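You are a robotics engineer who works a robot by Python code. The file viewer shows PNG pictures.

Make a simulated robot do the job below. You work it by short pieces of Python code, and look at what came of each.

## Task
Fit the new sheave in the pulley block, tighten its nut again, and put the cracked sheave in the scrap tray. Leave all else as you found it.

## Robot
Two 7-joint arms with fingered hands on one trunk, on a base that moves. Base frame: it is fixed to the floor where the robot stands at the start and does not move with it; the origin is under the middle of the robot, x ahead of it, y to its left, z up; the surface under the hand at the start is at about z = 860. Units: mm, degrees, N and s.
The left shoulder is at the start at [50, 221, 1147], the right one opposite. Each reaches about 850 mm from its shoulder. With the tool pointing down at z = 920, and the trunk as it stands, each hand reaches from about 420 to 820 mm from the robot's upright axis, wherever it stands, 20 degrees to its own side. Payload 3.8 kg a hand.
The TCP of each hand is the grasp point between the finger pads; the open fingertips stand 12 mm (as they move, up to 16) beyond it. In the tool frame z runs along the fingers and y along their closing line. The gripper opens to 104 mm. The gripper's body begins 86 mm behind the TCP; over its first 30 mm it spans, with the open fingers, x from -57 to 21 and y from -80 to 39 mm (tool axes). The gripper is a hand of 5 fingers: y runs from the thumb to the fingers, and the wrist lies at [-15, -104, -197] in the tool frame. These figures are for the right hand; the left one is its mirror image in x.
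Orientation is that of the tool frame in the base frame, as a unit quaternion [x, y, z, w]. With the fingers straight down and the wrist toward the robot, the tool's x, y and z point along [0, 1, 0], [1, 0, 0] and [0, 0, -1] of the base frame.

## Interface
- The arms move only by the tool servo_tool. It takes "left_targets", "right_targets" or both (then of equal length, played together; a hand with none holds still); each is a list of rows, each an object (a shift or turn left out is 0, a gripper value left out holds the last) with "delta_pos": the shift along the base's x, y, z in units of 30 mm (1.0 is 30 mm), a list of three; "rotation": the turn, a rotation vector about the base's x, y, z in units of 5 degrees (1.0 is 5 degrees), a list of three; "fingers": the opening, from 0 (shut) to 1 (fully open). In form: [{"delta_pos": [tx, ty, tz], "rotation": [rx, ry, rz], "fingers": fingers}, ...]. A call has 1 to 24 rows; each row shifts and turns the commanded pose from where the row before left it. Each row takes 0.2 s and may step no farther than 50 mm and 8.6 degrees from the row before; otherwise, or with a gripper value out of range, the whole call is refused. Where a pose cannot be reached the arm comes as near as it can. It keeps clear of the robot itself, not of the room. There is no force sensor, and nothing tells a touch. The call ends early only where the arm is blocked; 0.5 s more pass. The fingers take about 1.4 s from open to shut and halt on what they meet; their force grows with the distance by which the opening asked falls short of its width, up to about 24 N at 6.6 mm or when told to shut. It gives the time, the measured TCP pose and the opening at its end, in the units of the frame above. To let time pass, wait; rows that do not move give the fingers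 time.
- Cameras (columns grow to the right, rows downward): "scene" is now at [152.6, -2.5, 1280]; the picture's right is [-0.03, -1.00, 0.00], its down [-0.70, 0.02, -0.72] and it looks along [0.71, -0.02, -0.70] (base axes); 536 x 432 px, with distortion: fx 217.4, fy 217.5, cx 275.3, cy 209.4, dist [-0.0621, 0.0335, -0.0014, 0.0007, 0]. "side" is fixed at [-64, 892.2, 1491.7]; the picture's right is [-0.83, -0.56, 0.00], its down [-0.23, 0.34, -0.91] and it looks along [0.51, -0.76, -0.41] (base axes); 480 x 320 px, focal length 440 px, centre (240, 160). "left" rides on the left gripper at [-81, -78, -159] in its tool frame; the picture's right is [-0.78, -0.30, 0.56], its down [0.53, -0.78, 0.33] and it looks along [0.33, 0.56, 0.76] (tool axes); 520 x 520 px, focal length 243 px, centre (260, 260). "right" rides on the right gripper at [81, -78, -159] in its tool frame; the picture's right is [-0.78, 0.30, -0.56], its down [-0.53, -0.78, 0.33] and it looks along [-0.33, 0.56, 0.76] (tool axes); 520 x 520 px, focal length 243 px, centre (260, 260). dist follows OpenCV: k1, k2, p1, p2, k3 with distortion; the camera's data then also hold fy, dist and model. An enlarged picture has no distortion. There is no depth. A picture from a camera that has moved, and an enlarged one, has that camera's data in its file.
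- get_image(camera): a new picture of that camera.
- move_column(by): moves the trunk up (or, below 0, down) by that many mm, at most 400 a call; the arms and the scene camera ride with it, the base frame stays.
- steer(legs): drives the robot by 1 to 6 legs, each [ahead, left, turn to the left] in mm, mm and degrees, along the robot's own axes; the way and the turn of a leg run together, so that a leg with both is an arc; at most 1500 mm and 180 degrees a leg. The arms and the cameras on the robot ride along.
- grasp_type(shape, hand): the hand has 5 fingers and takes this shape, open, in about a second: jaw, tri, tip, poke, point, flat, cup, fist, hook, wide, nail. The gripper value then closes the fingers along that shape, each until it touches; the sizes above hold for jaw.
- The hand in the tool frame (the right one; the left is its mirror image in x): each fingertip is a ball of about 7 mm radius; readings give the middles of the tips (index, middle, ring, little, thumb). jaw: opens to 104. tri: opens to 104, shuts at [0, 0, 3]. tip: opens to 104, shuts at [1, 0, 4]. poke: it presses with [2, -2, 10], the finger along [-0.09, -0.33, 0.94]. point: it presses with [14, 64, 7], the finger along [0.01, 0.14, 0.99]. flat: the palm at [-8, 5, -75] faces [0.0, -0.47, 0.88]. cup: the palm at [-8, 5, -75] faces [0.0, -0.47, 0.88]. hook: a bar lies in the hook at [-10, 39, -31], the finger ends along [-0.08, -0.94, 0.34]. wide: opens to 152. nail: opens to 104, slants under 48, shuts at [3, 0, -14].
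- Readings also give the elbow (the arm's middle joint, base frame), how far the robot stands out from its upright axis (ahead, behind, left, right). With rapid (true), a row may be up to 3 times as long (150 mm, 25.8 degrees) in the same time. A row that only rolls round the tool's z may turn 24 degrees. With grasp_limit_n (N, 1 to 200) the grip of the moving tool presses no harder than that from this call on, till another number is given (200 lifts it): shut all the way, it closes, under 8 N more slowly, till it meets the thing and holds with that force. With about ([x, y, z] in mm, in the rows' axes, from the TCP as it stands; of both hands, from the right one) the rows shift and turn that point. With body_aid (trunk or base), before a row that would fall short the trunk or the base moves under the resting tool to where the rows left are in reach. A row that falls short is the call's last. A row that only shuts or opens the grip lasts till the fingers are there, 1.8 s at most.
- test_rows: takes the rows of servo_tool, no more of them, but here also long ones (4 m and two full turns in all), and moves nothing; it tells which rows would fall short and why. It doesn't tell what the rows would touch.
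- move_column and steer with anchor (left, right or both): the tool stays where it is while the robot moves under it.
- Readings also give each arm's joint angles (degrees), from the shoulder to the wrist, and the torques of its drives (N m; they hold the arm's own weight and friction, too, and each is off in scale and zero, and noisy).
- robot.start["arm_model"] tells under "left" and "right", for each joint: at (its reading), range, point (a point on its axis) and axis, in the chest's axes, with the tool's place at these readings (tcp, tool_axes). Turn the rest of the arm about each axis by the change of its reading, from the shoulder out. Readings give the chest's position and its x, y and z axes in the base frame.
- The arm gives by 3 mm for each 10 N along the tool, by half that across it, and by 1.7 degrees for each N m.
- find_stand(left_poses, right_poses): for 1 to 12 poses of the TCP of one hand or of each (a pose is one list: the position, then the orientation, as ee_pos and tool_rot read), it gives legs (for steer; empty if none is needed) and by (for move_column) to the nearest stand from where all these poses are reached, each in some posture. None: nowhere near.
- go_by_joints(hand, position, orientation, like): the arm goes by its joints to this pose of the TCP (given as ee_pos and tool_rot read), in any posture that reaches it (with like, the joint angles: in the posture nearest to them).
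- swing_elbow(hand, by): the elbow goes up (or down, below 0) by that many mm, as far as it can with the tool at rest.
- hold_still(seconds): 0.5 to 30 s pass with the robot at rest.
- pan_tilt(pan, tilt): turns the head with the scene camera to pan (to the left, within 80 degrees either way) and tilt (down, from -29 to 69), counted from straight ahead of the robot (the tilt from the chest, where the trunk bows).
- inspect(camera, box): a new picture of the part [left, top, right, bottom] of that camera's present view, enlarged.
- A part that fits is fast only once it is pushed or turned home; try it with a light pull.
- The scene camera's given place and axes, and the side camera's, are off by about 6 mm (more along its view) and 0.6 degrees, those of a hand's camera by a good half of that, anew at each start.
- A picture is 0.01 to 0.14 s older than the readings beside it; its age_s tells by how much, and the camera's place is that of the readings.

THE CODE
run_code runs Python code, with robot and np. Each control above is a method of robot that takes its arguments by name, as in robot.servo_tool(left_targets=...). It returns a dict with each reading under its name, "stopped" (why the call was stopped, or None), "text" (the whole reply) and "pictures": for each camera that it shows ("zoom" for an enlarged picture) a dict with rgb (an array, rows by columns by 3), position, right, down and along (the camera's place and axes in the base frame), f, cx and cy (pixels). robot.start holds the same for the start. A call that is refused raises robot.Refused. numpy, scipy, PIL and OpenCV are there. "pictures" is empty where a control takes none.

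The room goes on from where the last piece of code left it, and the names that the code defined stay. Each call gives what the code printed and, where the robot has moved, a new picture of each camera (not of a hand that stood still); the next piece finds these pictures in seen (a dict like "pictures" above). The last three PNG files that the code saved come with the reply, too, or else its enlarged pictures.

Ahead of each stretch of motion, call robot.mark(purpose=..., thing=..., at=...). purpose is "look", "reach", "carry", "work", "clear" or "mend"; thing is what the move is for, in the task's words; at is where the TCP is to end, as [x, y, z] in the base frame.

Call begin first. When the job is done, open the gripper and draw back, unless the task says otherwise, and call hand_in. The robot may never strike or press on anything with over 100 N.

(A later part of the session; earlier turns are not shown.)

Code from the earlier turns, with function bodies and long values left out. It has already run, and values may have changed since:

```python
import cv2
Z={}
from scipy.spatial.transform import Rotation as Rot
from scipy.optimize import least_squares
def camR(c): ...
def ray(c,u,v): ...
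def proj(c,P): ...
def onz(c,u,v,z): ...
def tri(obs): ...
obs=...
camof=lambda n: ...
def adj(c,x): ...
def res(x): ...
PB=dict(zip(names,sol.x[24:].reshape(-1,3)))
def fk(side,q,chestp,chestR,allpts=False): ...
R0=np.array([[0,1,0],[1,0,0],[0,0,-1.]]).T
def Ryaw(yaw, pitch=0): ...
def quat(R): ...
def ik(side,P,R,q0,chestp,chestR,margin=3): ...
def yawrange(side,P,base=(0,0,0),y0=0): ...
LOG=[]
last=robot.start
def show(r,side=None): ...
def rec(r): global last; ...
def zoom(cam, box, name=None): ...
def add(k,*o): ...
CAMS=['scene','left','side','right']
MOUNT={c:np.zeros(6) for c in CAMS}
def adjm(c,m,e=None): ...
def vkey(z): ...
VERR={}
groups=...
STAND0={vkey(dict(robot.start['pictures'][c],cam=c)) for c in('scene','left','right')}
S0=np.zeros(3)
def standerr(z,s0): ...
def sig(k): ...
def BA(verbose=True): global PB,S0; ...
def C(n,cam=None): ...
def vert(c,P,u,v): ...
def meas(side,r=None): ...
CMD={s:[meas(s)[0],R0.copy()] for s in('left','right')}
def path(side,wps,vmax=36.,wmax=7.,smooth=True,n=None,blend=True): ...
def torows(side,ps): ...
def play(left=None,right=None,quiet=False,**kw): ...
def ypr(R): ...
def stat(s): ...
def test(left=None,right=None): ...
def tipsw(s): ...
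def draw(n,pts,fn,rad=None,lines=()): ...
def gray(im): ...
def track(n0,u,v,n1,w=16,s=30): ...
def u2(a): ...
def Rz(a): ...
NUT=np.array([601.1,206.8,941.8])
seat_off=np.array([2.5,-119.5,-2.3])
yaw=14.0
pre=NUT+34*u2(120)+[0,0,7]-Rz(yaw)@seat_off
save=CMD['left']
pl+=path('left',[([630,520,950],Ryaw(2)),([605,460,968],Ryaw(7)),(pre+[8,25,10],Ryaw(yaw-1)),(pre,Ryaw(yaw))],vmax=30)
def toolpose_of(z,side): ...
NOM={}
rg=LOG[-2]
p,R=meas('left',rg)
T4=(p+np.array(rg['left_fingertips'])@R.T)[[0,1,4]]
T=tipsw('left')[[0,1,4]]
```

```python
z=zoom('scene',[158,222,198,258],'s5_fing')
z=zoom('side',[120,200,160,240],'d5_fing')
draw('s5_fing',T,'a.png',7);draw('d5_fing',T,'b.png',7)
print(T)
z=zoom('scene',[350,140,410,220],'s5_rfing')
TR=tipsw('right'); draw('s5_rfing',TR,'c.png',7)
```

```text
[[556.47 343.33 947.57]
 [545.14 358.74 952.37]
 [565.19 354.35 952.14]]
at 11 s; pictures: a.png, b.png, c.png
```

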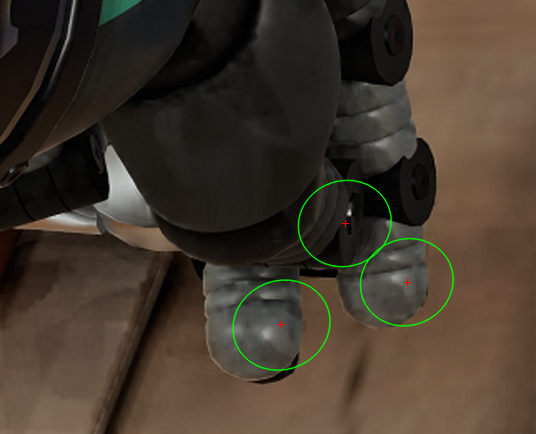

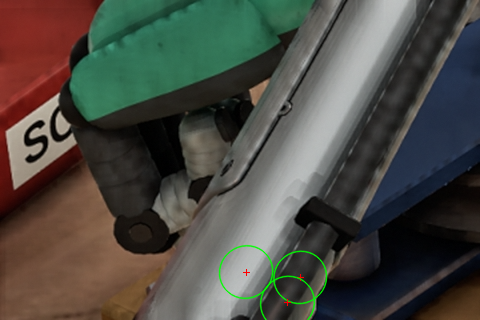

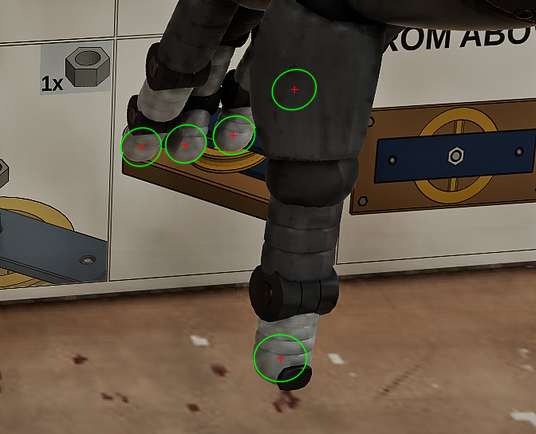

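```python
print(proj(C('l5_nut'),PB['stud']),'obs (349,129)', proj(C('s5_nut'),PB['stud']),'obs (271,225)', proj(C('l5_nut'),PB['crack']))
print(tri([(C('s5_fing'),384,283),(C('l5_fing'),308,291)]),T[0])
print(tri([(C('s5_fing'),254,336),(C('l5_fing'),199,423)]),T[1])
print(Z['l5_nut']['position'],Z['l5_fing']['position'],Z['s5_fing']['position'])
p,R=meas('left'); print(R.T@(Z['l5_nut']['position']-p))
for n,rr in(('l3_open',LOG[2]),('l4_fing',LOG[3]),('l2_bl',LOG[0])):
    p,R=meas('left',rr); print(n,R.T@(Z[n]['position']-p))
z=zoom('left',[295,195,405,335],'l5_bl')
print([proj(C('l5_bl'),PB[k]) for k in('pinL','bFL','pBL','pFL')])
z=zoom('scene',[198,210,268,280],'s5_bl')
```

```text
[327.85 131.07] obs (349,129) [269.99 222.83] obs (271,225) [449.53 483.17]
(array([552.17, 343.23, 952.  ]), [1.5, 1.5]) [556.47 343.33 947.57]
(array([539.7 , 358.72, 955.23]), [2.0, 2.0]) [545.14 358.74 952.37]
[ 497.   253.3 1107.7] [ 497.   253.3 1107.7] [ 308.5  184.1 1283. ]
[ -80.35  -79.49 -157.77]
l3_open [ -80.08  -77.92 -156.9 ]
l4_fing [ -81.06  -78.74 -160.3 ]
l2_bl [ -80.28  -76.42 -157.91]
[array([206.74, 116.12]), array([179.46, 394.19]), array([102.23,  64.99]), array([148.84, 248.83])]
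at 11 s; pictures: 066_zoom.png, 067_zoom.png
```

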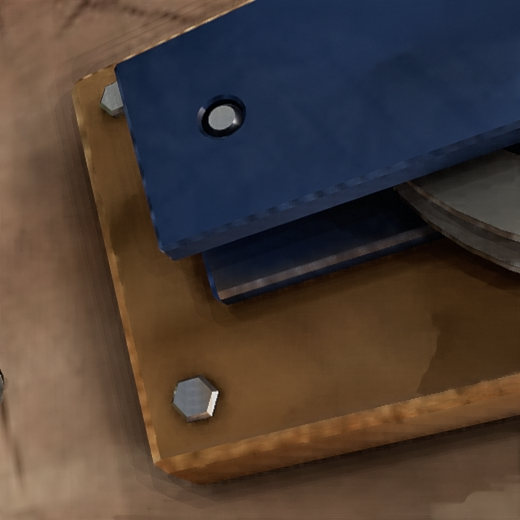

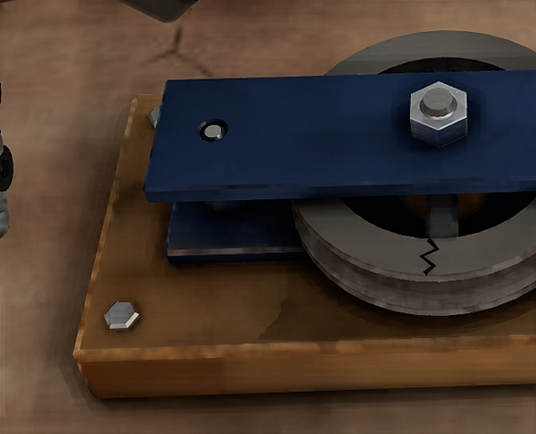

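```python
add('stud',('l5_nut',349,129),('s5_nut',271,225),('s5_bl',438,98),('d5_nut',258,131))
add('pinL',('l5_bl',221,117),('s5_bl',213,131))
add('bFL',('l5_bl',194,397),('s5_bl',121,313))
add('pBL',('l5_bl',114,66),('s5_bl',166,80))
add('pFL',('l5_bl',162,252),('s5_bl',144,192))
add('crack',('l5_nut',471,483),('s5_bl',426,274))
add('pinR',('d5_nut',339,96))
add('f5i',('s5_fing',384,283),('l5_fing',308,291))
add('f5m',('s5_fing',254,336),('l5_fing',199,423))
import inspect as _i
def sig(k): return 1.5 if k in('tFL','tFR','ring') or k.startswith('tr') or k.startswith('rail') else (0.7 if (k[0]=='p' and k[1] in 'BF') or k[:3] in('tip','roo') or k=='crack' or k[0]=='f' else 0.3)
VS=(0.8,0.1)
def BA(verbose=True):
    global PB,S0
    names=[k for k in obs if len({vkey(Z[n]) for n,_,_ in obs[k]})>1]
    views=sorted({vkey(Z[n]) for k in names for n,_,_ in obs[k]})
    P0=np.array([PB[k] if k in PB else tri([(Z[n],u,v) for n,u,v in obs[k]])[0] for k in names])
    nv=len(views); used={}
    for i,k in enumerate(names):
        for n,u,v in obs[k]: used.setdefault(n,[]).append((i,u,v,sig(k)))
    used={n:np.array(a) for n,a in used.items()}
    pre={n:(camR(Z[n]).T,np.array(Z[n]['position'],float),CAMS.index(Z[n]['cam']),views.index(vkey(Z[n])),vkey(Z[n]) in STAND0) for n in used}
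    def rv(w): return cv2.Rodrigues(np.array(w,float))[0]
    def res(x):
        m=x[:24].reshape(4,6); e=x[24:24+6*nv].reshape(nv,6); P=x[24+6*nv:-3].reshape(-1,3); s0=x[-3:]; r=[]
        for n,a in used.items():
            z=Z[n]; Rc,p,ci,vi,is0=pre[n]
            ee=e[vi]+(np.r_[s0[0]-s0[2]*p[1],s0[1]+s0[2]*p[0],0,0,0,s0[2]] if is0 else 0)
            pp=p+Rc@m[ci,:3]+ee[:3]; Rn=rv(ee[3:])@Rc@rv(m[ci,3:])
            q=(P[a[:,0].astype(int)]-pp)@Rn; d=q[:,2]
            r.append(((q[:,:2]/q[:,2:]-(a[:,1:3]-[z['cx'],z['cy']])/z['f'])*(d/a[:,3])[:,None]).ravel())
        for g in groups:
            zs=np.array([P[names.index(k),2] for k in g]); r.append((zs-zs.mean())/(1.0 if g[0][0]=='t' else 0.25))
        for j,(sp,sa) in enumerate([(3.5,.35),(2,.2),(3.5,.35),(2,.2)]):
            r.append(m[j,:3]/(sp*np.array([1,1,1.5]))); r.append(np.degrees(m[j,3:])/sa)
        r.append((e[:,:3]/VS[0]).ravel()); r.append((np.degrees(e[:,3:])/VS[1]).ravel()); r.append(s0/[3,3,0.005])
        for k,(Pk,s) in PRIOR.items(): r.append((P[names.index(k)]-Pk)/s)
        return np.concatenate(r)
    x0=np.r_[np.concatenate([MOUNT[c] for c in CAMS]),np.concatenate([VERR.get(v,np.zeros(6)) for v in views]),P0.ravel(),S0]
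    sol=least_squares(res,x0,x_scale='jac',loss='soft_l1',f_scale=2.0,max_nfev=15)
    for j,c in enumerate(CAMS): MOUNT[c]=sol.x[6*j:6*j+6]
    for j,v in enumerate(views): VERR[v]=sol.x[24+6*j:30+6*j]
    PB=dict(zip(names,sol.x[24+6*nv:-3].reshape(-1,3))); S0=sol.x[-3:]
    if verbose:
        print('cost',sol.cost,len(sol.fun)-len(sol.x),'S0',S0[:2],np.degrees(S0[2]))
        for c in CAMS: print(c,MOUNT[c][:3],np.degrees(MOUNT[c][3:]))
        for v in views: print(v[0],np.array(v[1:]),VERR[v][:3],np.degrees(VERR[v][3:]))
        cov=np.linalg.inv(sol.jac.T@sol.jac); print('sd stud',np.sqrt(np.diag(cov))[24+6*nv:27+6*nv])
        for k in names:
            for n,u,v in obs[k]:
                c=C(n); e=(proj(c,PB[k])-[u,v])/c['f']*np.linalg.norm(PB[k]-c['position'])
                if np.linalg.norm(e)>2.5*sig(k): print('  big',k,n,e)
PRIOR={}
BA()
for k in('stud','tipA','tipB','rackbolt','pFL','tFL','f5i','f5m'): print(k,PB[k])
print(T)
```

```text
cost 47.57896550640724 197 S0 [0.07 0.83] -0.0031027983052408416
scene [ 0.35  1.39 -6.69] [0.04 0.08 0.29]
left [-1.2  -0.24  0.27] [-0.1  -0.03 -0.12]
side [-2.31  2.06 -0.33] [-0.11 -0.33 -0.08]
right [2.18 0.37 4.61] [-0.07  0.15 -0.07]
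left [ 337.4  112.6 1249. ] [ 0.01  0.5  -0.23] [ 0.03 -0.02  0.02]
left [ 497.   253.3 1107.7] [0.47 1.14 0.36] [ 0.09 -0.03 -0.03]
left [ 497.7  301.5 1248. ] [-0.86 -0.72  0.01] [-0.08  0.09  0.07]
left [ 554.   454.5 1081.7] [ 0.19 -0.5  -0.03] [-0.03 -0.01 -0.02]
right [ 370.5 -100.4 1212.6] [ 0.24 -0.25  0.2 ] [-0.04 -0.02 -0.03]
right [ 529.6   87.3 1211.7] [-0.05 -0.11 -0.25] [-0.01  0.02  0.02]
scene [ 152.6   -2.5 1280. ] [-0.24 -0.17  0.11] [ 0.02  0.02 -0.01]
scene [ 308.5  184.1 1283. ] [ 0.14  0.06 -0.05] [-0.01 -0.01  0.02]
scene [ 309.4  183.9 1280.9] [-0.01  0.12 -0.07] [-0.   -0.   -0.01]
scene [ 311.1  185.1 1279.8] [-0.03 -0.02  0.06] [-0.   -0.01 -0.02]
side [ -64.   892.2 1491.7] [ 0.07  0.11 -0.09] [0.01 0.   0.03]
sd stud [1.73 1.5  2.16]
  big stud d5_nut [-0.29 -2.07]
stud [602.48 205.34 948.7 ]
tipA [651.49 403.92 887.91]
tipB [632.04 398.62 887.95]
rackbolt [677.99 515.16 869.18]
pFL [576.81 302.39 935.13]
tFL [543.73 328.05 862.94]
f5i [554.32 343.73 950.76]
f5m [541.61 359.06 954.42]
[[556.47 343.33 947.57]
 [545.14 358.74 952.37]
 [565.19 354.35 952.14]]
at 11 s; pictures: none, as the robot has not moved
```

```python
c=C('d5_open'); a=onz(c,292,54,887.9); b=onz(c,361,64,887.9); a0=onz(C('d_open'),303,50,887.9); b0=onz(C('d_open'),363,64,887.9)
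print(a-a0,b-b0, onz(C('d5_ring'),235,249,890)-onz(C('d_ring'),213,218,890))
tgt=np.array([630.5,533.5,897])
robot.mark(purpose='mend',thing='spanner',at=[630.5,533.5,883.5])
pl=path('left',[([575,410,962],Ryaw(9),0.3),([622,515,945],Ryaw(3),0.42),([630.5,533.5,915],Ryaw(2.3),0.42),(tgt,Ryaw(2.3),0.42)],vmax=34)
r=play(left=pl)
z=zoom('scene',[98,212,148,252],'s6_f')
z=zoom('left',[235,255,335,355],'l6_f')
z=zoom('left',[365,175,460,270],'l6_open')
```

```text
[1.08 2.94 0.  ] [0.46 0.31 0.  ] [-10.24   2.11   0.  ]
left t 13.6 pos [628.1 533.7 897.2] err [-2.4  0.2  0.2] ypr [2.27 0.   0.  ] rerr [ 0.    0.   -0.03] w 43.6
   q [25.9, 89.6, -27.8, 122.8, 58.7, -53.3, 45.8] tq [4.67, 10.41, 7.19, 0.38, -0.46, 0.88, -0.18] elb [238.5, 697.6, 1140.1]
   tips [[-9.4, 28.9, 4.3], [9.1, 29.4, 4.2], [24.4, -7.1, -56.0], [36.8, -8.7, -62.7], [-0.2, -30.0, 3.7]]
at 14 s; pictures: scene, left, side, 069_zoom.png, 070_zoom.png, 071_zoom.png
```

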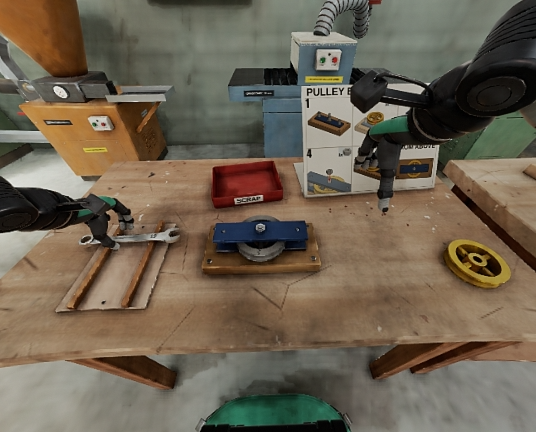

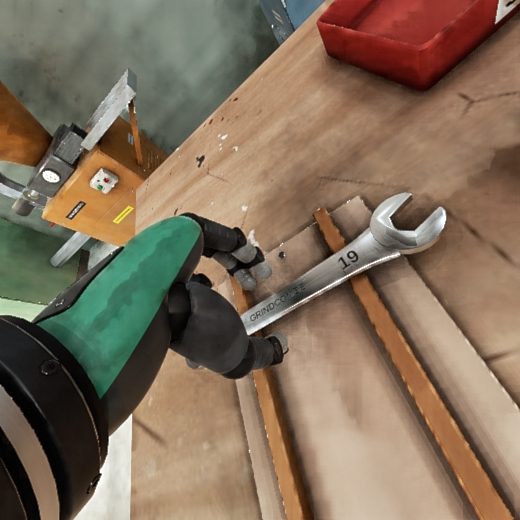

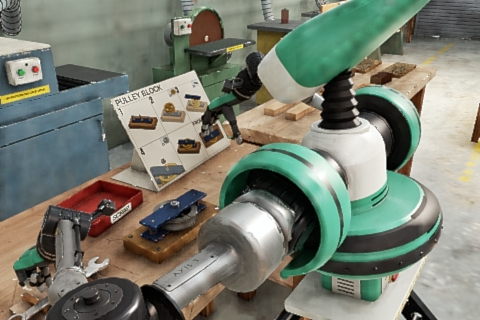

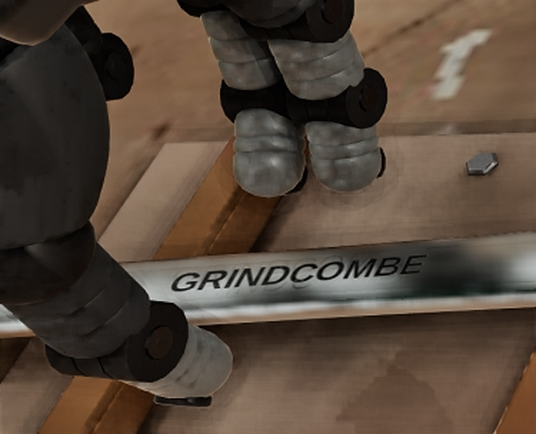

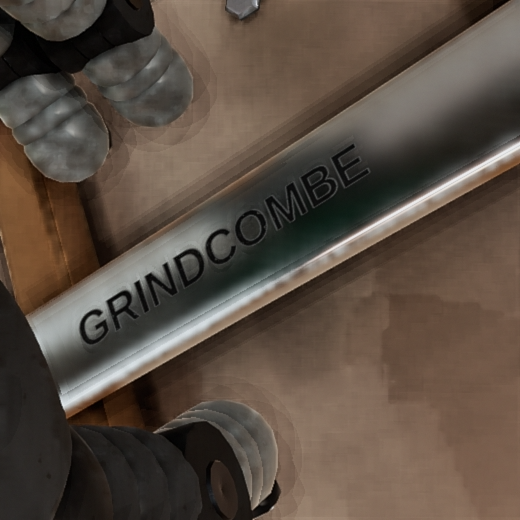

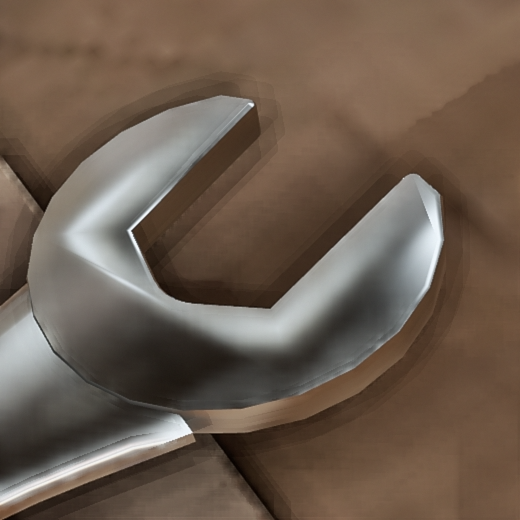

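```python
T=tipsw('left')[[0,1,4]]
for nm,a,b in [('index',(345,160),(151,85)),('middle',(268,164),(67,139)),('thumb',(198,361),(230,447)),('G',(183,282),(94,327)),('O',(343,271),(252,226)),('E',(413,264),(352,165)),('bolt',(482,161),(241,2))]:
    print(nm,*tri([(C('s6_f'),*a),(C('l6_f'),*b)]))
print(T,PB['rackbolt'])
p,R=meas('left'); print(R.T@(Z['l6_f']['position']-p))
c=C('l6_open'); print([onz(c,u,v,887.9) for u,v in[(256,103),(412,173),(130,231),(272,309),(170,296)]])
```

```text
index [654.38 526.13 896.24] [0.6, 0.6]
middle [653.6  543.39 896.53] [0.5, 0.5]
thumb [597.84 532.24 895.59] [0.4, 0.4]
G [625.53 552.56 888.73] [0.1, 0.1]
O [631.13 522.82 883.32] [1.2, 1.2]
E [629.39 503.2  888.06] [0.5, 0.5]
bolt [678.69 516.98 867.04] [1.1, 1.1]
[[657.35 525.45 892.9 ]
 [657.12 543.96 893.  ]
 [598.13 532.31 893.5 ]] [677.99 515.16 869.18]
[ -78.56  -78.37 -156.5 ]
[array([650.39, 408.38, 887.9 ]), array([632.1 , 401.76, 887.9 ]), array([643.78, 427.94, 887.9 ]), array([625.6 , 421.34, 887.9 ]), array([633.33, 428.88, 887.9 ])]
at 14 s; pictures: none, as the robot has not moved
```

```python
g=CMD['left'][0]+[1.0,1.0,-13.3]
robot.mark(purpose='mend',thing='spanner',at=g.tolist())
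pl=path('left',[(g,Ryaw(4),0.30)],vmax=6)
pl+=[(g,Ryaw(4),0.0)]
r=play(left=pl)
SP_GRASP=meas('left')[0]
z=zoom('scene',[98,212,148,252],'s7_f')
if last['left_width']>14:
    robot.mark(purpose='carry',thing='spanner',at=(g+[0,0,24]).tolist())
    r=play(left=path('left',[(g+[0,0,24],None)],vmax=8))
z=zoom('scene',[70,200,190,262],'s8_sp')
z=zoom('left',[235,255,335,355],'l8_f')
```

```text
left t 15.8 pos [629.5 535.6 884.2] err [-2.   1.1  0.5] ypr [ 3.97  0.01 -0.16] rerr [-0.16 -0.01 -0.03] w 15.8
   q [25.2, 87.6, -28.4, 122.2, 55.3, -54.1, 48.2] tq [4.61, 11.21, 7.16, 0.52, -0.61, 0.92, -0.13] elb [239.8, 699.1, 1127.3]
   tips [[-9.0, 12.1, 4.2], [9.2, 11.9, 4.4], [24.4, -7.1, -56.0], [36.9, -7.8, -61.6], [-0.3, -20.0, 3.2]]
left t 17.3 pos [630.5 534.9 907.9] err [-1.   0.4  0.2] ypr [ 3.97  0.08 -0.08] rerr [-0.08  0.08 -0.03] w 0.2
   q [27.0, 89.3, -26.5, 123.2, 59.2, -56.2, 46.8] tq [4.96, 10.8, 7.89, -0.03, -0.61, 1.08, -0.11] elb [237.8, 701.2, 1140.2]
   tips [[-8.8, 1.8, 3.2], [10.6, -5.3, 0.0], [25.4, -5.5, -64.9], [37.2, -5.3, -69.2], [-1.9, 0.8, -1.3]]
at 17 s; pictures: scene, left, side, 074_zoom.png, 076_zoom.png, 077_zoom.png
```

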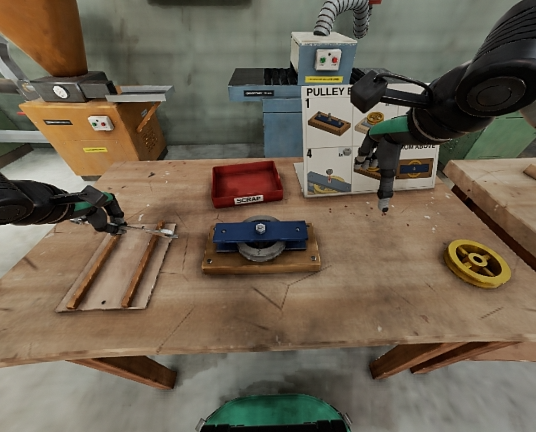

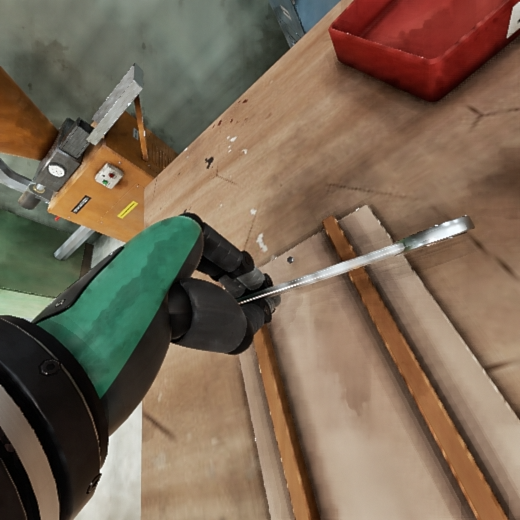

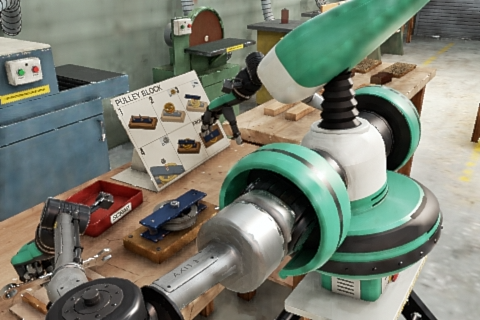

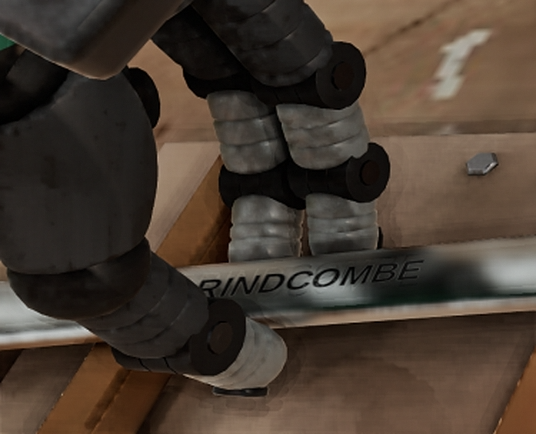

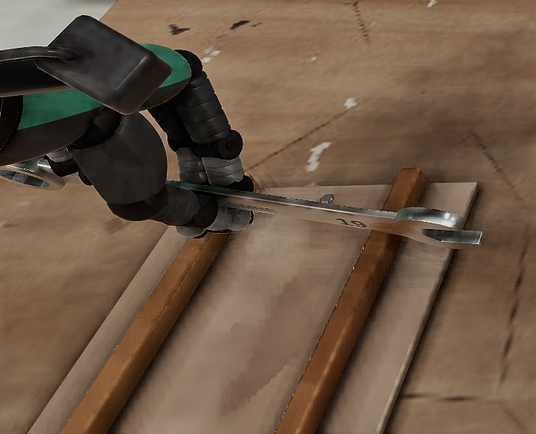

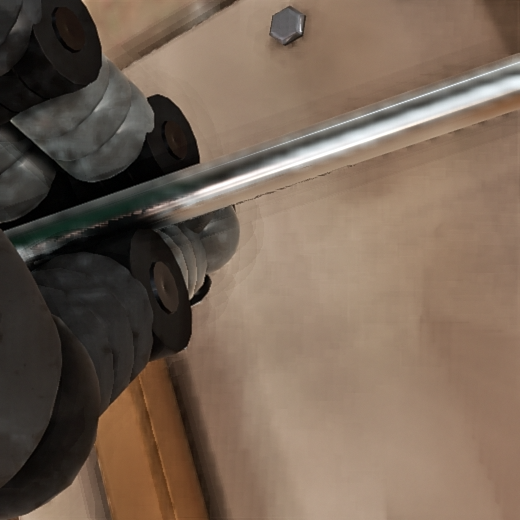

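```python
z=zoom('left',[385,180,485,280],'l8_open')
z=zoom('scene',[145,215,190,250],'s8_open')
z=zoom('side',[0,235,125,320],'d8_sp')
```

```text
at 17 s; pictures: 079_zoom.png, 080_zoom.png, 081_zoom.png
```

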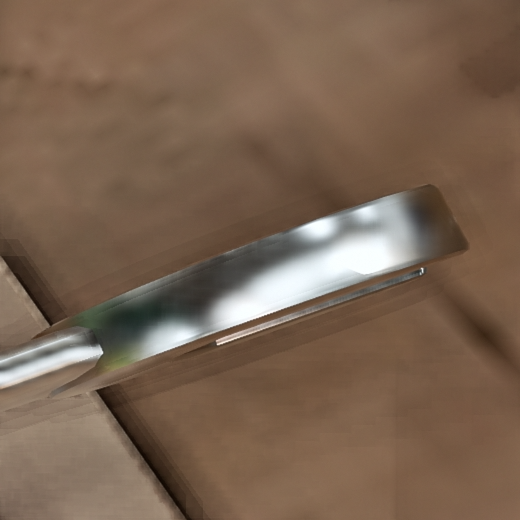

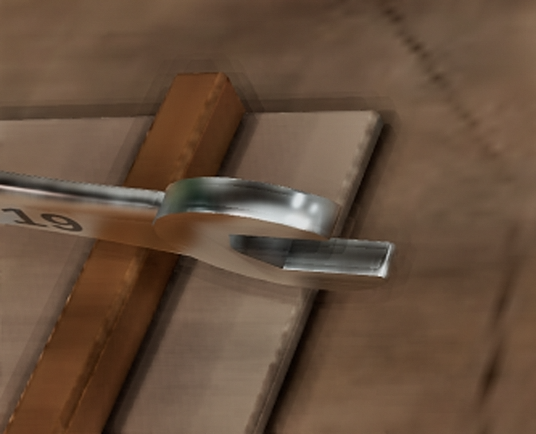

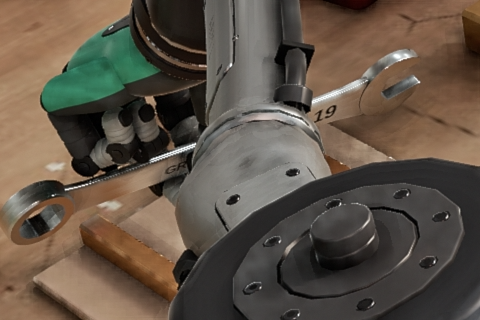

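```python
print(tri([(C('l8_open'),448,218),(C('s8_open'),333,222),(C('d8_sp'),412,56)]))
print(tri([(C('s8_open'),389,260),(C('d8_sp'),416,84)]),tri([(C('s8_open'),387,276),(C('l8_open'),423,271)]))
print(tri([(C('d8_sp'),36,212),(C('s8_sp'),28,168)]))
print(tri([(C('l8_open'),100,345),(C('s8_open'),162,198),(C('d8_sp'),361,79)]))
print(tri([(C('s8_open'),45,219),(C('d8_sp'),324,113)]))
print(tipsw('left')[[0,1,4]])
```

```text
(array([615.31, 401.46, 917.75]), [0.6, 0.9, 1.1])
(array([621.16, 399.27, 895.58]), [1.1, 1.1]) (array([618.84, 398.99, 895.64]), [0.3, 0.3])
(array([633.33, 612.02, 946.28]), [0.3, 0.3])
(array([618.95, 434.06, 920.59]), [1.2, 0.2, 1.2])
(array([621.03, 460.39, 912.82]), [0.2, 0.2])
[[632.9  526.24 904.71]
 [624.48 545.11 907.89]
 [631.43 533.06 909.2 ]]
at 17 s; pictures: none, as the robot has not moved
```

```python
def Rx(a): return Rot.from_euler('x',a,degrees=True).as_matrix()
def Ry(a): return Rot.from_euler('y',a,degrees=True).as_matrix()
Rp=Rz(3)@Ry(-14)@Rx(-9)@Ryaw(4)
g=np.array([636.5,531.5,884.0])
robot.mark(purpose='mend',thing='spanner',at=g.tolist())
pl=path('left',[(g,Rp)],vmax=6,wmax=3.5)
save=CMD['left'];CMD['left']=list(pl[-1][:2])
pl+=path('left',[(g+[-1,0,0.5],Rz(3)@Ry(-9)@Rx(-7)@Ryaw(4),0.14),(g+[-3,0,1.5],Ryaw(3),0.40)],n=11,smooth=False)
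CMD['left']=save
test(left=pl)
r=play(left=pl)
z=zoom('scene',[70,200,190,262],'s9_sp')
z=zoom('left',[235,255,335,355],'l9_f')
z=zoom('left',[370,165,480,275],'l9_open')
```

```text
every row is in reach
left fingertips at the last pose, as now bent (base frame): [[634.0, 524.0, 883.0], [626.0, 542.0, 887.0], [626.0, 557.0, 951.0], [624.0, 569.0, 956.0], [632.0, 531.0, 887.0]]
left t 21.2 pos [630.8 531.5 886.7] err [-2.7  0.   1.2] ypr [3.08 0.08 0.08] rerr [0.08 0.08 0.08] w 40.7
   q [26.1, 87.1, -28.7, 122.3, 55.6, -54.5, 47.2] tq [5.06, 10.69, 7.32, 0.32, -0.62, 0.64, -0.2] elb [241.7, 698.0, 1128.6]
   tips [[-9.2, 27.4, 3.3], [9.1, 27.8, 3.6], [24.9, -6.6, -54.7], [36.2, -8.4, -62.1], [-0.2, -28.2, 3.2]]
at 21 s; pictures: scene, left, side, 084_zoom.png, 085_zoom.png, 086_zoom.png
```

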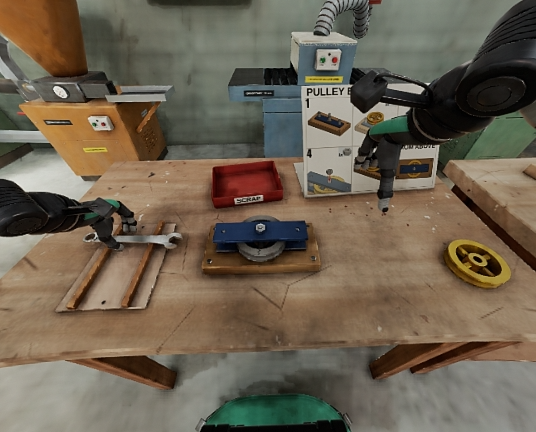

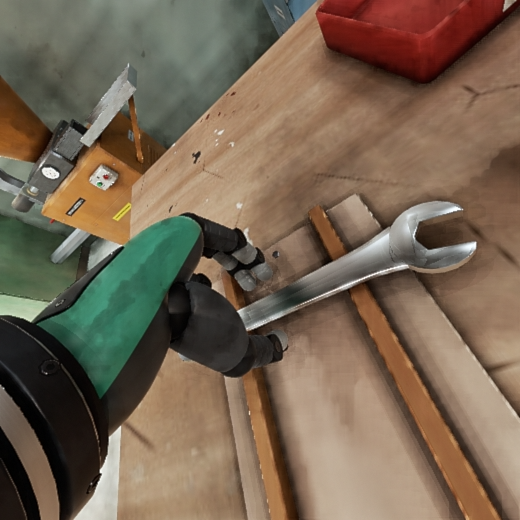

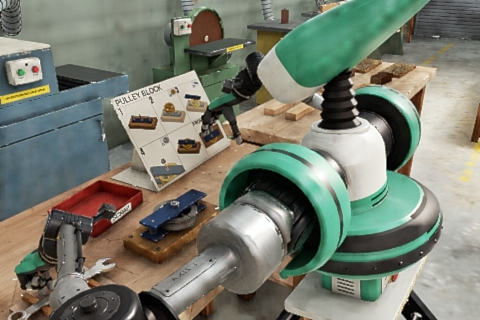

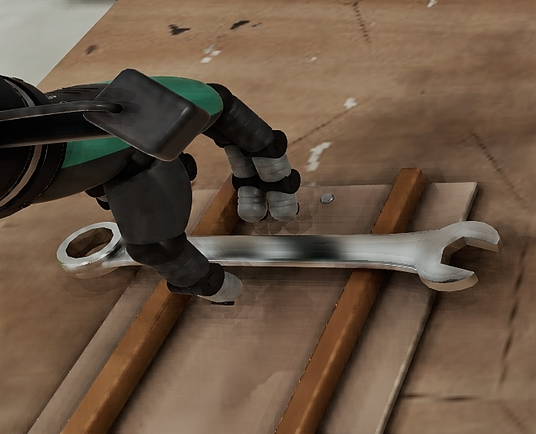

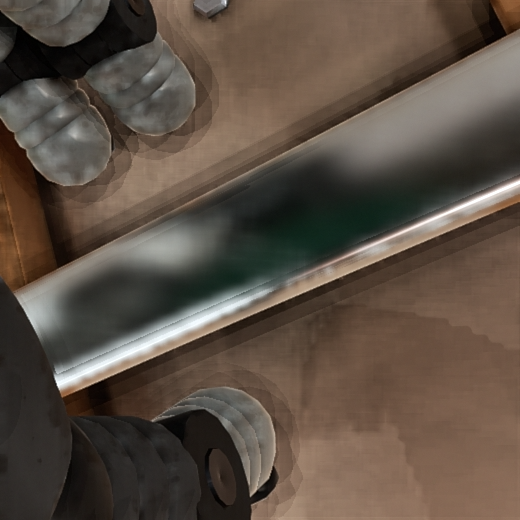

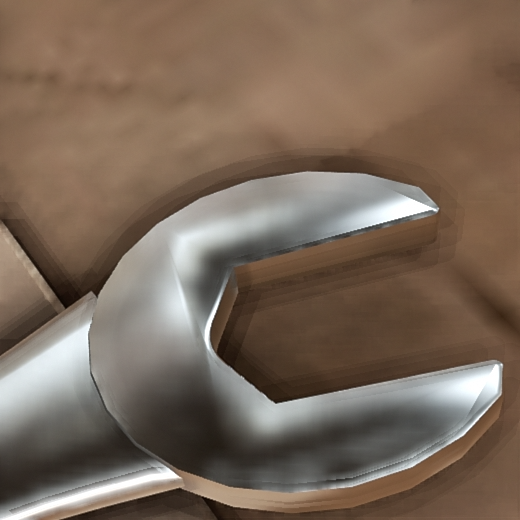

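```python
ZH=887.9
c=C('l9_open'); Pn=np.array([onz(c,u,v,ZH) for u,v in[(439,211),(501,362),(234,268),(276,403),(208,340)]]); print(Pn)
c=C('s9_sp'); print([onz(c,u,v,z_) for u,v,z_ in[(499,240,ZH),(474,270,ZH),(88,243,890.5)]])
def jawpose(tA,tB,rA,rB):
    "seat centre, jaw axis (pointing into the head), width"
    d=((rA-tA)/np.linalg.norm(rA-tA)+(rB-tB)/np.linalg.norm(rB-tB)); d/=np.linalg.norm(d)
    seat=(rA+rB)/2-5.5*d
    return seat,np.degrees(np.arctan2(d[1],d[0])),np.linalg.norm(np.cross(tA-tB,d)),np.linalg.norm(np.cross(rA-rB,d))
print(jawpose(*Pn[:4]))
print('first',jawpose(PB['tipA'],PB['tipB'],PB['rootA'],PB['rootB']),PB['ring'])
c=C('l9_f'); E=np.array([onz(c,u,v,884.5) for u,v in[(20,288),(260,163),(519,31),(62,396),(290,298),(519,203)]]); print(E)
for nm,a,b in [('index',(285,206),(153,93)),('middle',(252,207),(68,143)),('thumb',(228,287),(228,433))]:
    print(nm,*tri([(C('s9_sp'),*a),(C('l9_f'),*b)]))
print(tipsw('left')[[0,1,4]])
```

```text
[[626.05 394.9  887.9 ]
 [606.88 400.84 887.9 ]
 [631.87 414.87 887.9 ]
 [613.75 420.56 887.9 ]
 [624.84 422.14 887.9 ]]
[array([627.21, 393.79, 887.9 ]), array([607.26, 401.35, 887.9 ]), array([629.7 , 613.63, 890.5 ])]
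(array([621.13, 412.48, 887.9 ]), np.float64(72.25942778766476), np.float64(20.066662011652973), np.float64(18.993117207288563))
first (array([637.5 , 415.72, 888.13]), np.float64(106.4439920613061), np.float64(20.152149157670465), np.float64(19.34804195950483)) [633.91 616.71 891.11]
[[639.09 557.89 884.5 ]
 [638.31 511.48 884.5 ]
 [637.22 469.67 884.5 ]
 [619.71 554.7  884.5 ]
 [617.79 514.   884.5 ]
 [615.74 479.54 884.5 ]]
index [659.06 525.15 883.45] [0.3, 0.3]
middle [657.8  542.08 885.01] [0.1, 0.1]
thumb [604.92 531.16 881.66] [0.4, 0.4]
[[658.65 523.79 883.35]
 [658.07 542.08 883.07]
 [602.65 529.79 883.54]]
at 21 s; pictures: none, as the robot has not moved
```

```python
g=np.array([629.8,511.0,884.6])
robot.mark(purpose='mend',thing='spanner',at=g.tolist())
pl=path('left',[(g,Ryaw(-2),0.27)],vmax=9,wmax=2)
pl+=[(g,Ryaw(-2),0.0)]
r=play(left=pl,grasp_limit_n=9)
z=zoom('left',[235,255,335,355],'l10_f')
if last['left_width']>14:
    robot.mark(purpose='carry',thing='spanner',at=(g+[0,0,9]).tolist())
    r=play(left=path('left',[(g+[0,0,9],None)],vmax=4))
z=zoom('scene',[70,200,190,262],'s11_sp')
z=zoom('left',[235,255,335,355],'l11_f')
```

```text
left t 23.5 pos [627.1 512.2 885.4] err [-2.7  1.2  0.8] ypr [-1.62  0.    0.  ] rerr [0.   0.   0.38] w 17.6
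   q [26.4, 85.4, -28.8, 123.6, 56.1, -54.7, 43.3] tq [4.71, 11.01, 7.24, 0.84, -0.59, 1.03, -0.14] elb [243.4, 695.2, 1123.4]
   tips [[-8.3, 14.2, 4.4], [8.3, 14.0, 3.8], [24.7, -6.6, -57.6], [36.4, -7.9, -64.1], [0.1, -16.9, 2.8]]
left t 24.7 pos [627.6 512.5 892.6] err [-2.2  1.5 -1. ] ypr [-1.62  0.    0.  ] rerr [0.   0.   0.38] w 16.2
   q [27.1, 85.9, -28.1, 124.1, 57.3, -55.6, 43.0] tq [5.46, 10.04, 7.82, 0.57, -0.58, 1.06, -0.17] elb [242.8, 697.3, 1126.9]
   tips [[-8.7, 13.8, 3.9], [8.1, 14.0, 3.7], [25.1, -6.3, -65.2], [36.9, -5.6, -70.2], [-1.1, -17.4, 2.9]]
at 25 s; pictures: scene, left, side, 089_zoom.png, 091_zoom.png, 092_zoom.png
```

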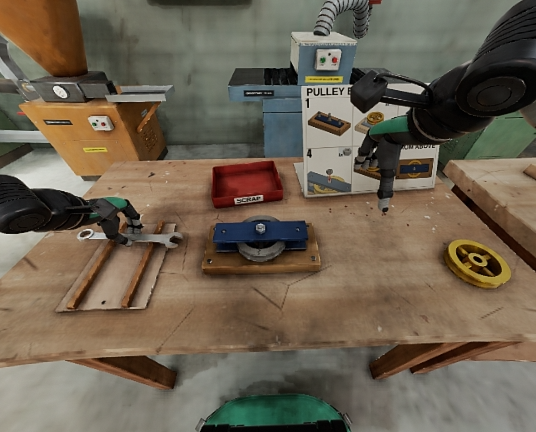

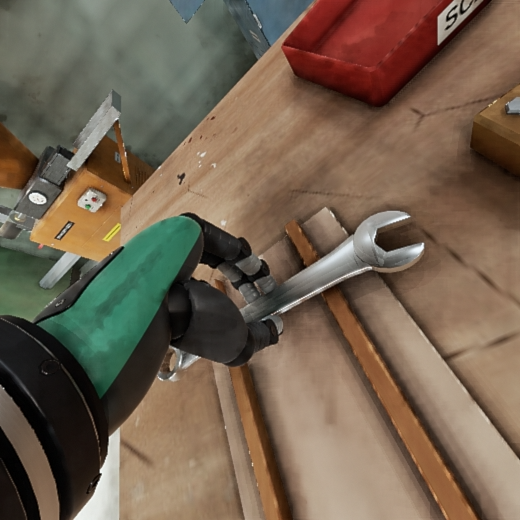

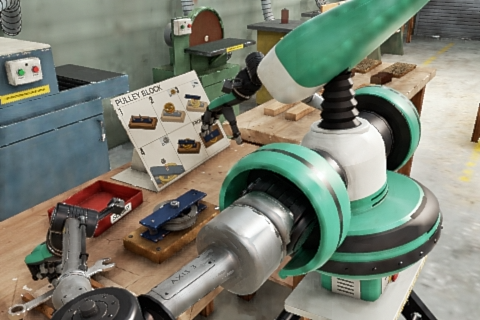

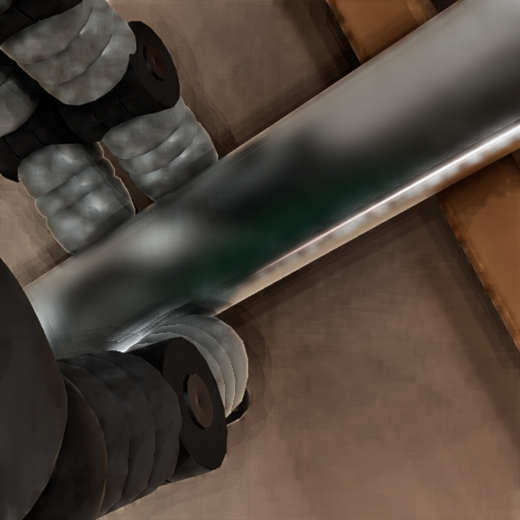

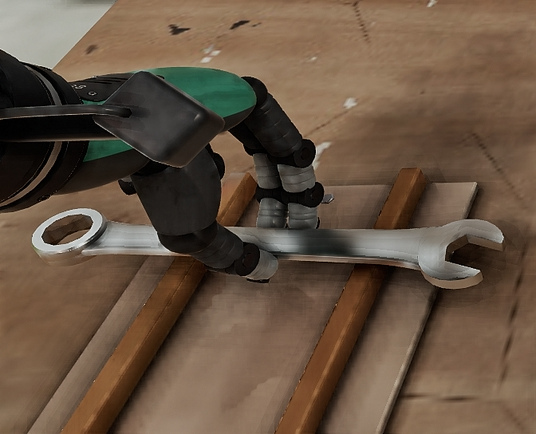

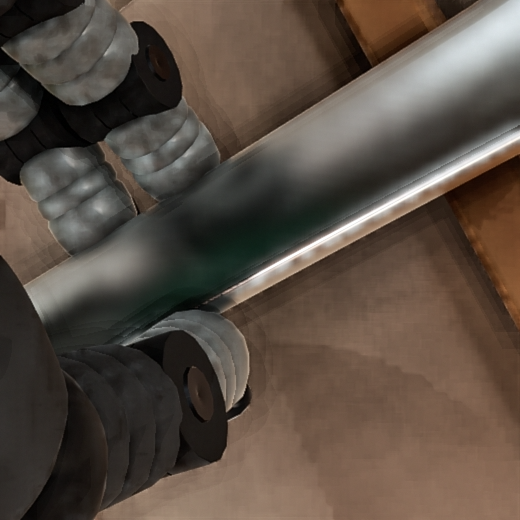

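```python
z=zoom('left',[340,195,440,295],'l11_open')
z=zoom('scene',[150,220,190,252],'s11_open')
z=zoom('side',[5,245,120,320],'d11_sp')
```

```text
at 25 s; pictures: 094_zoom.png, 095_zoom.png, 096_zoom.png
```

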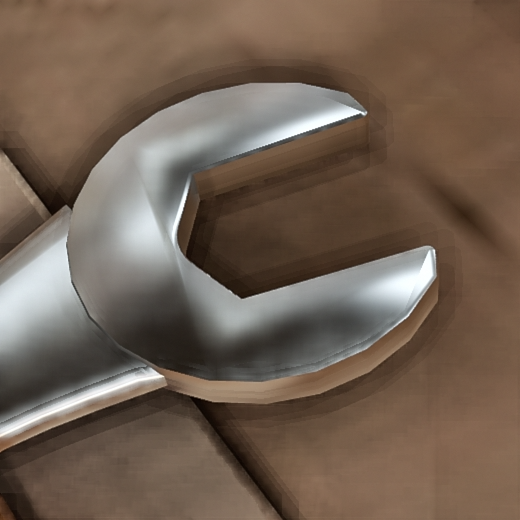

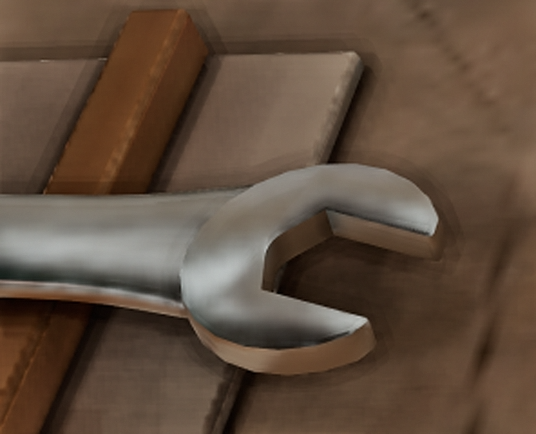

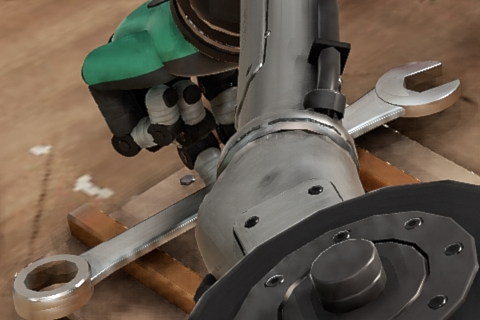

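```python
Q={}
for nm,a,b,d in [('tA',(367,114),(433,235),(441,63)),('tB',(430,246),(365,316),(457,80)),('rA',(191,174),(326,208),(405,75)),('rB',(242,298),(262,290),(421,92))]:
    Q[nm],e=tri([(C('l11_open'),*a),(C('s11_open'),*b),(C('d11_sp'),*d)]); print(nm,Q[nm],e)
ring,e=tri([(C('s11_sp'),69,229),(C('d11_sp'),51,274)]); print(ring,e)
jp=jawpose(Q['tA'],Q['tB'],Q['rA'],Q['rB']); print(jp)
d=ring-jp[0]; print('handle yaw',np.degrees(np.arctan2(d[1],d[0])),'pitch',np.degrees(np.arcsin((d[2]-2)/np.linalg.norm(d))))
```

```text
tA [628.3  393.63 884.75] [0.4, 0.4, 0.3]
tB [608.82 399.53 886.16] [0.3, 0.2, 0.2]
rA [633.13 413.71 887.41] [0.9, 0.5, 0.6]
rB [614.31 418.84 887.99] [0.8, 0.6, 0.5]
[625.55 610.61 907.88] [0.4, 0.4]
(array([622.33, 410.99, 887.1 ]), np.float64(75.30310903921254), np.float64(20.3868615809616), np.float64(19.51600535604013))
handle yaw 89.07505879010344 pitch 5.369111129818463
at 25 s; pictures: none, as the robot has not moved
```

```python
p,R=meas('left')
SP_HOME=(CMD['left'][0]-[0,0,9],CMD['left'][1].copy())
ax=u2(89.1-90)           # axis across the handle
seat_t=R.T@(jp[0]-p); print('seat in tool',seat_t)
Rlev=Rot.from_rotvec(ax*np.radians(-2.6)).as_matrix()@CMD['left'][1]
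Rn=Rz(60-75.0)@Rlev
NUT=np.array([602.5,205.3,935.1])
seat_pre=NUT+33*u2(60)+[0,0,8.8+6]
pre=seat_pre-Rn@seat_t; print(pre,ypr(Rn))
robot.mark(purpose='carry',thing='spanner',at=pre.tolist())
p0=CMD['left'][0]
pl=path('left',[(p0+[0,-4,30],None),([634,480,958],Rz(-4)@Rlev),([640,420,970],Rz(-9)@Rlev),(pre+[2,22,9],Rn),(pre,Rn)],vmax=20)
print(len(pl))
r=play(left=pl)
z=zoom('scene',[220,192,290,250],'s12')
z=zoom('left',[340,165,470,295],'l12')
z=zoom('side',[130,175,210,235],'d12')
```

```text
seat in tool [-101.62   -2.39    5.5 ]
[651.04 330.5  950.79] [-17.    -0.05  -2.6 ]
13
left t 27.8 pos [647.9 331.7 950.8] err [-3.14  1.2   0.01] ypr [-16.83  -0.13  -2.52] rerr [ 0.05 -0.1   0.17] w 16.6
   q [53.0, 51.1, -39.5, 123.5, 51.9, -83.0, 37.3] tq [8.04, 3.76, 7.04, 2.37, -0.58, 1.29, -0.1] elb [361.6, 624.2, 1022.8]
   tips [[-7.8, 13.7, 3.8], [8.9, 14.2, 3.5], [24.8, -4.4, -64.0], [37.8, -5.5, -70.4], [1.0, -16.5, 1.3]]
at 28 s; pictures: scene, left, side, 098_zoom.png, 099_zoom.png, 100_zoom.png
```

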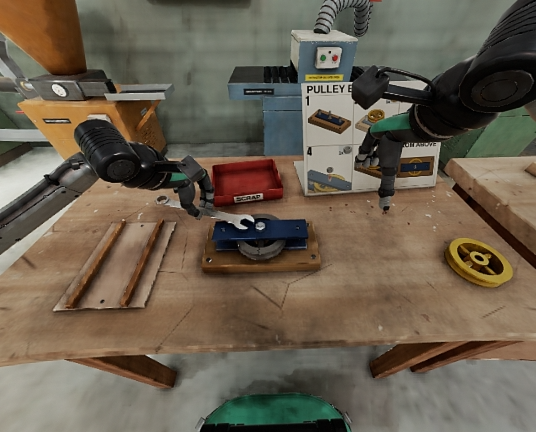

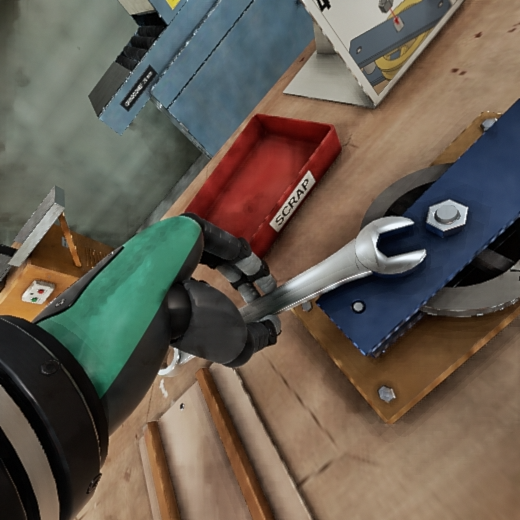

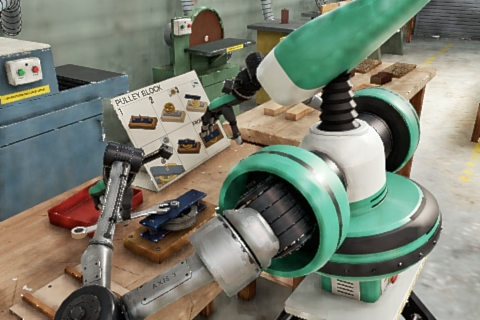

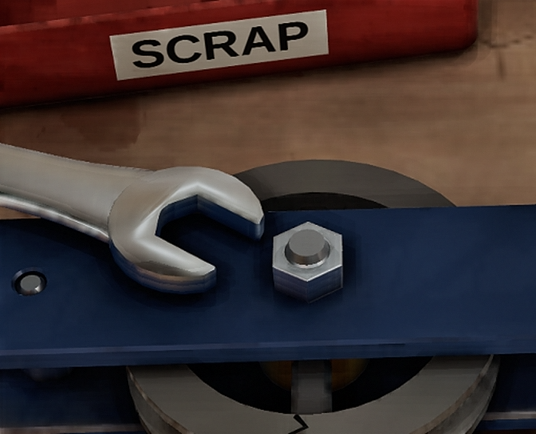

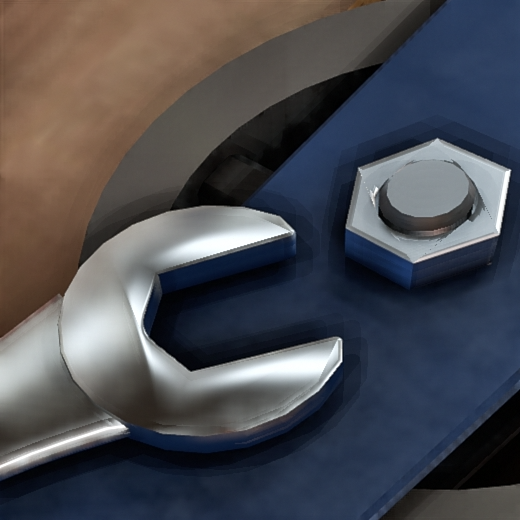

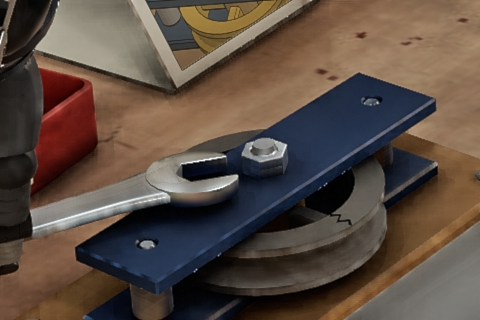

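```python
def anch(n,refs):
    "camera shifted so that reference pixels hit their known points"
    c=C(n); sh=[]
    for P,u,v in refs:
        o,d=ray(c,u,v); P=np.array(P); sh.append(P-(o+d*((P-o)@d)))
    c['position']=c['position']+np.mean(sh,0); return c
ST=PB['stud'].copy()
cl=anch('l12',[(ST,426,187)]); cs=anch('s12',[(ST,307,241)]); cd=anch('d12',[(ST,264,144)])
print([ (c['position']-C(n)['position']) for c,n in((cl,'l12'),(cs,'s12'),(cd,'d12'))])
for nm,a,b,d in [('tA',(294,233),(259,223),(226,156)),('tB',(339,337),(212,265),(236,174)),('rA',(158,273),(196,195),(180,165)),('rB',(191,372),(156,235),(191,181))]:
    Q[nm],e=tri([(cl,*a),(cs,*b),(cd,*d)]); print(nm,Q[nm],e)
jp=jawpose(Q['tA'],Q['tB'],Q['rA'],Q['rB']); print(jp)
def hexfit(c,px,z):
    P=np.array([onz(c,u,v,z) for u,v in px]); m=P.mean(0); a=np.arctan2(P[:,1]-m[1],P[:,0]-m[0])
    return m,np.linalg.norm(P-m,axis=1)[:].mean(),np.degrees(np.angle(np.exp(6j*a).mean())/6)
for zz in (944.5,945.5):
    print(zz,hexfit(cl,[(437,139),(510,169),(500,234),(413,262),(346,227),(359,168)],zz),hexfit(cs,[(307,221),(342,235),(342,266),(307,281),(273,267),(274,235)],zz))
print(tri([(cl,413,262),(cs,273,267),(cd,254,163)]), tri([(cl,411,288),(cs,274,289)]))
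print('pinL',tri([(cs,31,284),(cd,147,243)]),PB['pinL'])
sc=C(seen['scene'],'scene'); sd=C(seen['side'],'side'); print('ring',tri([(sc,162,199.5),(sd,79.5,230)]))
```

```text
[array([-0.31,  0.06, -0.13]), array([-0.35,  0.09, -0.31]), array([0.28, 0.12, 0.19])]
tA [613.01 219.45 945.3 ] [0.3, 0.3, 0.4]
tB [595.79 231.15 947.47] [0.3, 0.1, 0.4]
rA [624.3  237.48 945.69] [0.4, 0.5, 0.6]
rB [607.59 247.73 947.54] [0.3, 0.6, 0.7]
(array([612.89, 238.03, 946.56]), np.float64(56.2575877579045), np.float64(20.936153332715506), np.float64(19.679442770594896))
944.5 (array([602.47, 205.03, 944.5 ]), np.float64(10.947100588253585), np.float64(0.6369132384593679)) (array([602.68, 205.41, 944.5 ]), np.float64(11.106899571834475), np.float64(-0.13143253427550597))
945.5 (array([602.16, 205.51, 945.5 ]), np.float64(10.882007595670737), np.float64(0.6369132384593033)) (array([601.79, 205.34, 945.5 ]), np.float64(11.07400856972162), np.float64(-0.1314325342756291))
(array([597.85, 215.14, 944.47]), [1.1, 0.7, 1.7]) (array([596.48, 214.85, 935.98]), [0.2, 0.2])
pinL (array([601.41, 283.16, 935.53]), [0.7, 0.7]) [601.82 283.4  935.35]
ring (array([673.51, 427.5 , 961.18]), [0.8, 0.8])
at 28 s; pictures: none, as the robot has not moved
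```

```python
def about(side,pivot,Rrel,newpivot):
    "commanded pose after turning by Rrel about a measured point that then lands on newpivot"
    p,R=meas(side); pn=np.array(newpivot)+Rrel@(p-np.array(pivot))
    return CMD[side][0]+(pn-p), Rrel@CMD[side][1]
NUT=np.array([602.4,205.3,935.3])
Rrel=Rz(3.4)@Rot.from_rotvec(u2(72.3)*np.radians(-4.5)).as_matrix()
g,Rg=about('left',jp[0],Rrel,NUT+23*u2(60.3)+[0,0,9.8])
g0,_=about('left',jp[0],Rrel,NUT+31*u2(60.3)+[0,0,10.3])
robot.mark(purpose='work',thing='nut',at=(g-23*u2(60.3)).tolist())
r=play(left=path('left',[(g0,Rg),(g,Rg)],vmax=5,wmax=3))
z=zoom('scene',[228,203,278,243],'s13')
z=zoom('left',[345,175,465,295],'l13')
z=zoom('side',[145,190,195,225],'d13')
```

```text
left t 29.1 pos [643.7 320.4 949.4] err [-2.29  0.66 -0.31] ypr [-13.72  -4.43  -2.9 ] rerr [-0.21  0.17 -0.14] w 16.6
   q [50.7, 51.1, -40.2, 127.7, 45.2, -81.7, 43.5] tq [7.82, 2.97, 6.68, 2.38, -0.76, 1.07, -0.13] elb [359.8, 624.4, 1015.7]
   tips [[-7.8, 13.7, 3.8], [8.9, 14.2, 3.5], [24.8, -4.4, -64.0], [37.8, -5.5, -70.4], [1.0, -16.5, 1.3]]
at 29 s; pictures: scene, left, side, 103_zoom.png, 104_zoom.png, 105_zoom.png
```

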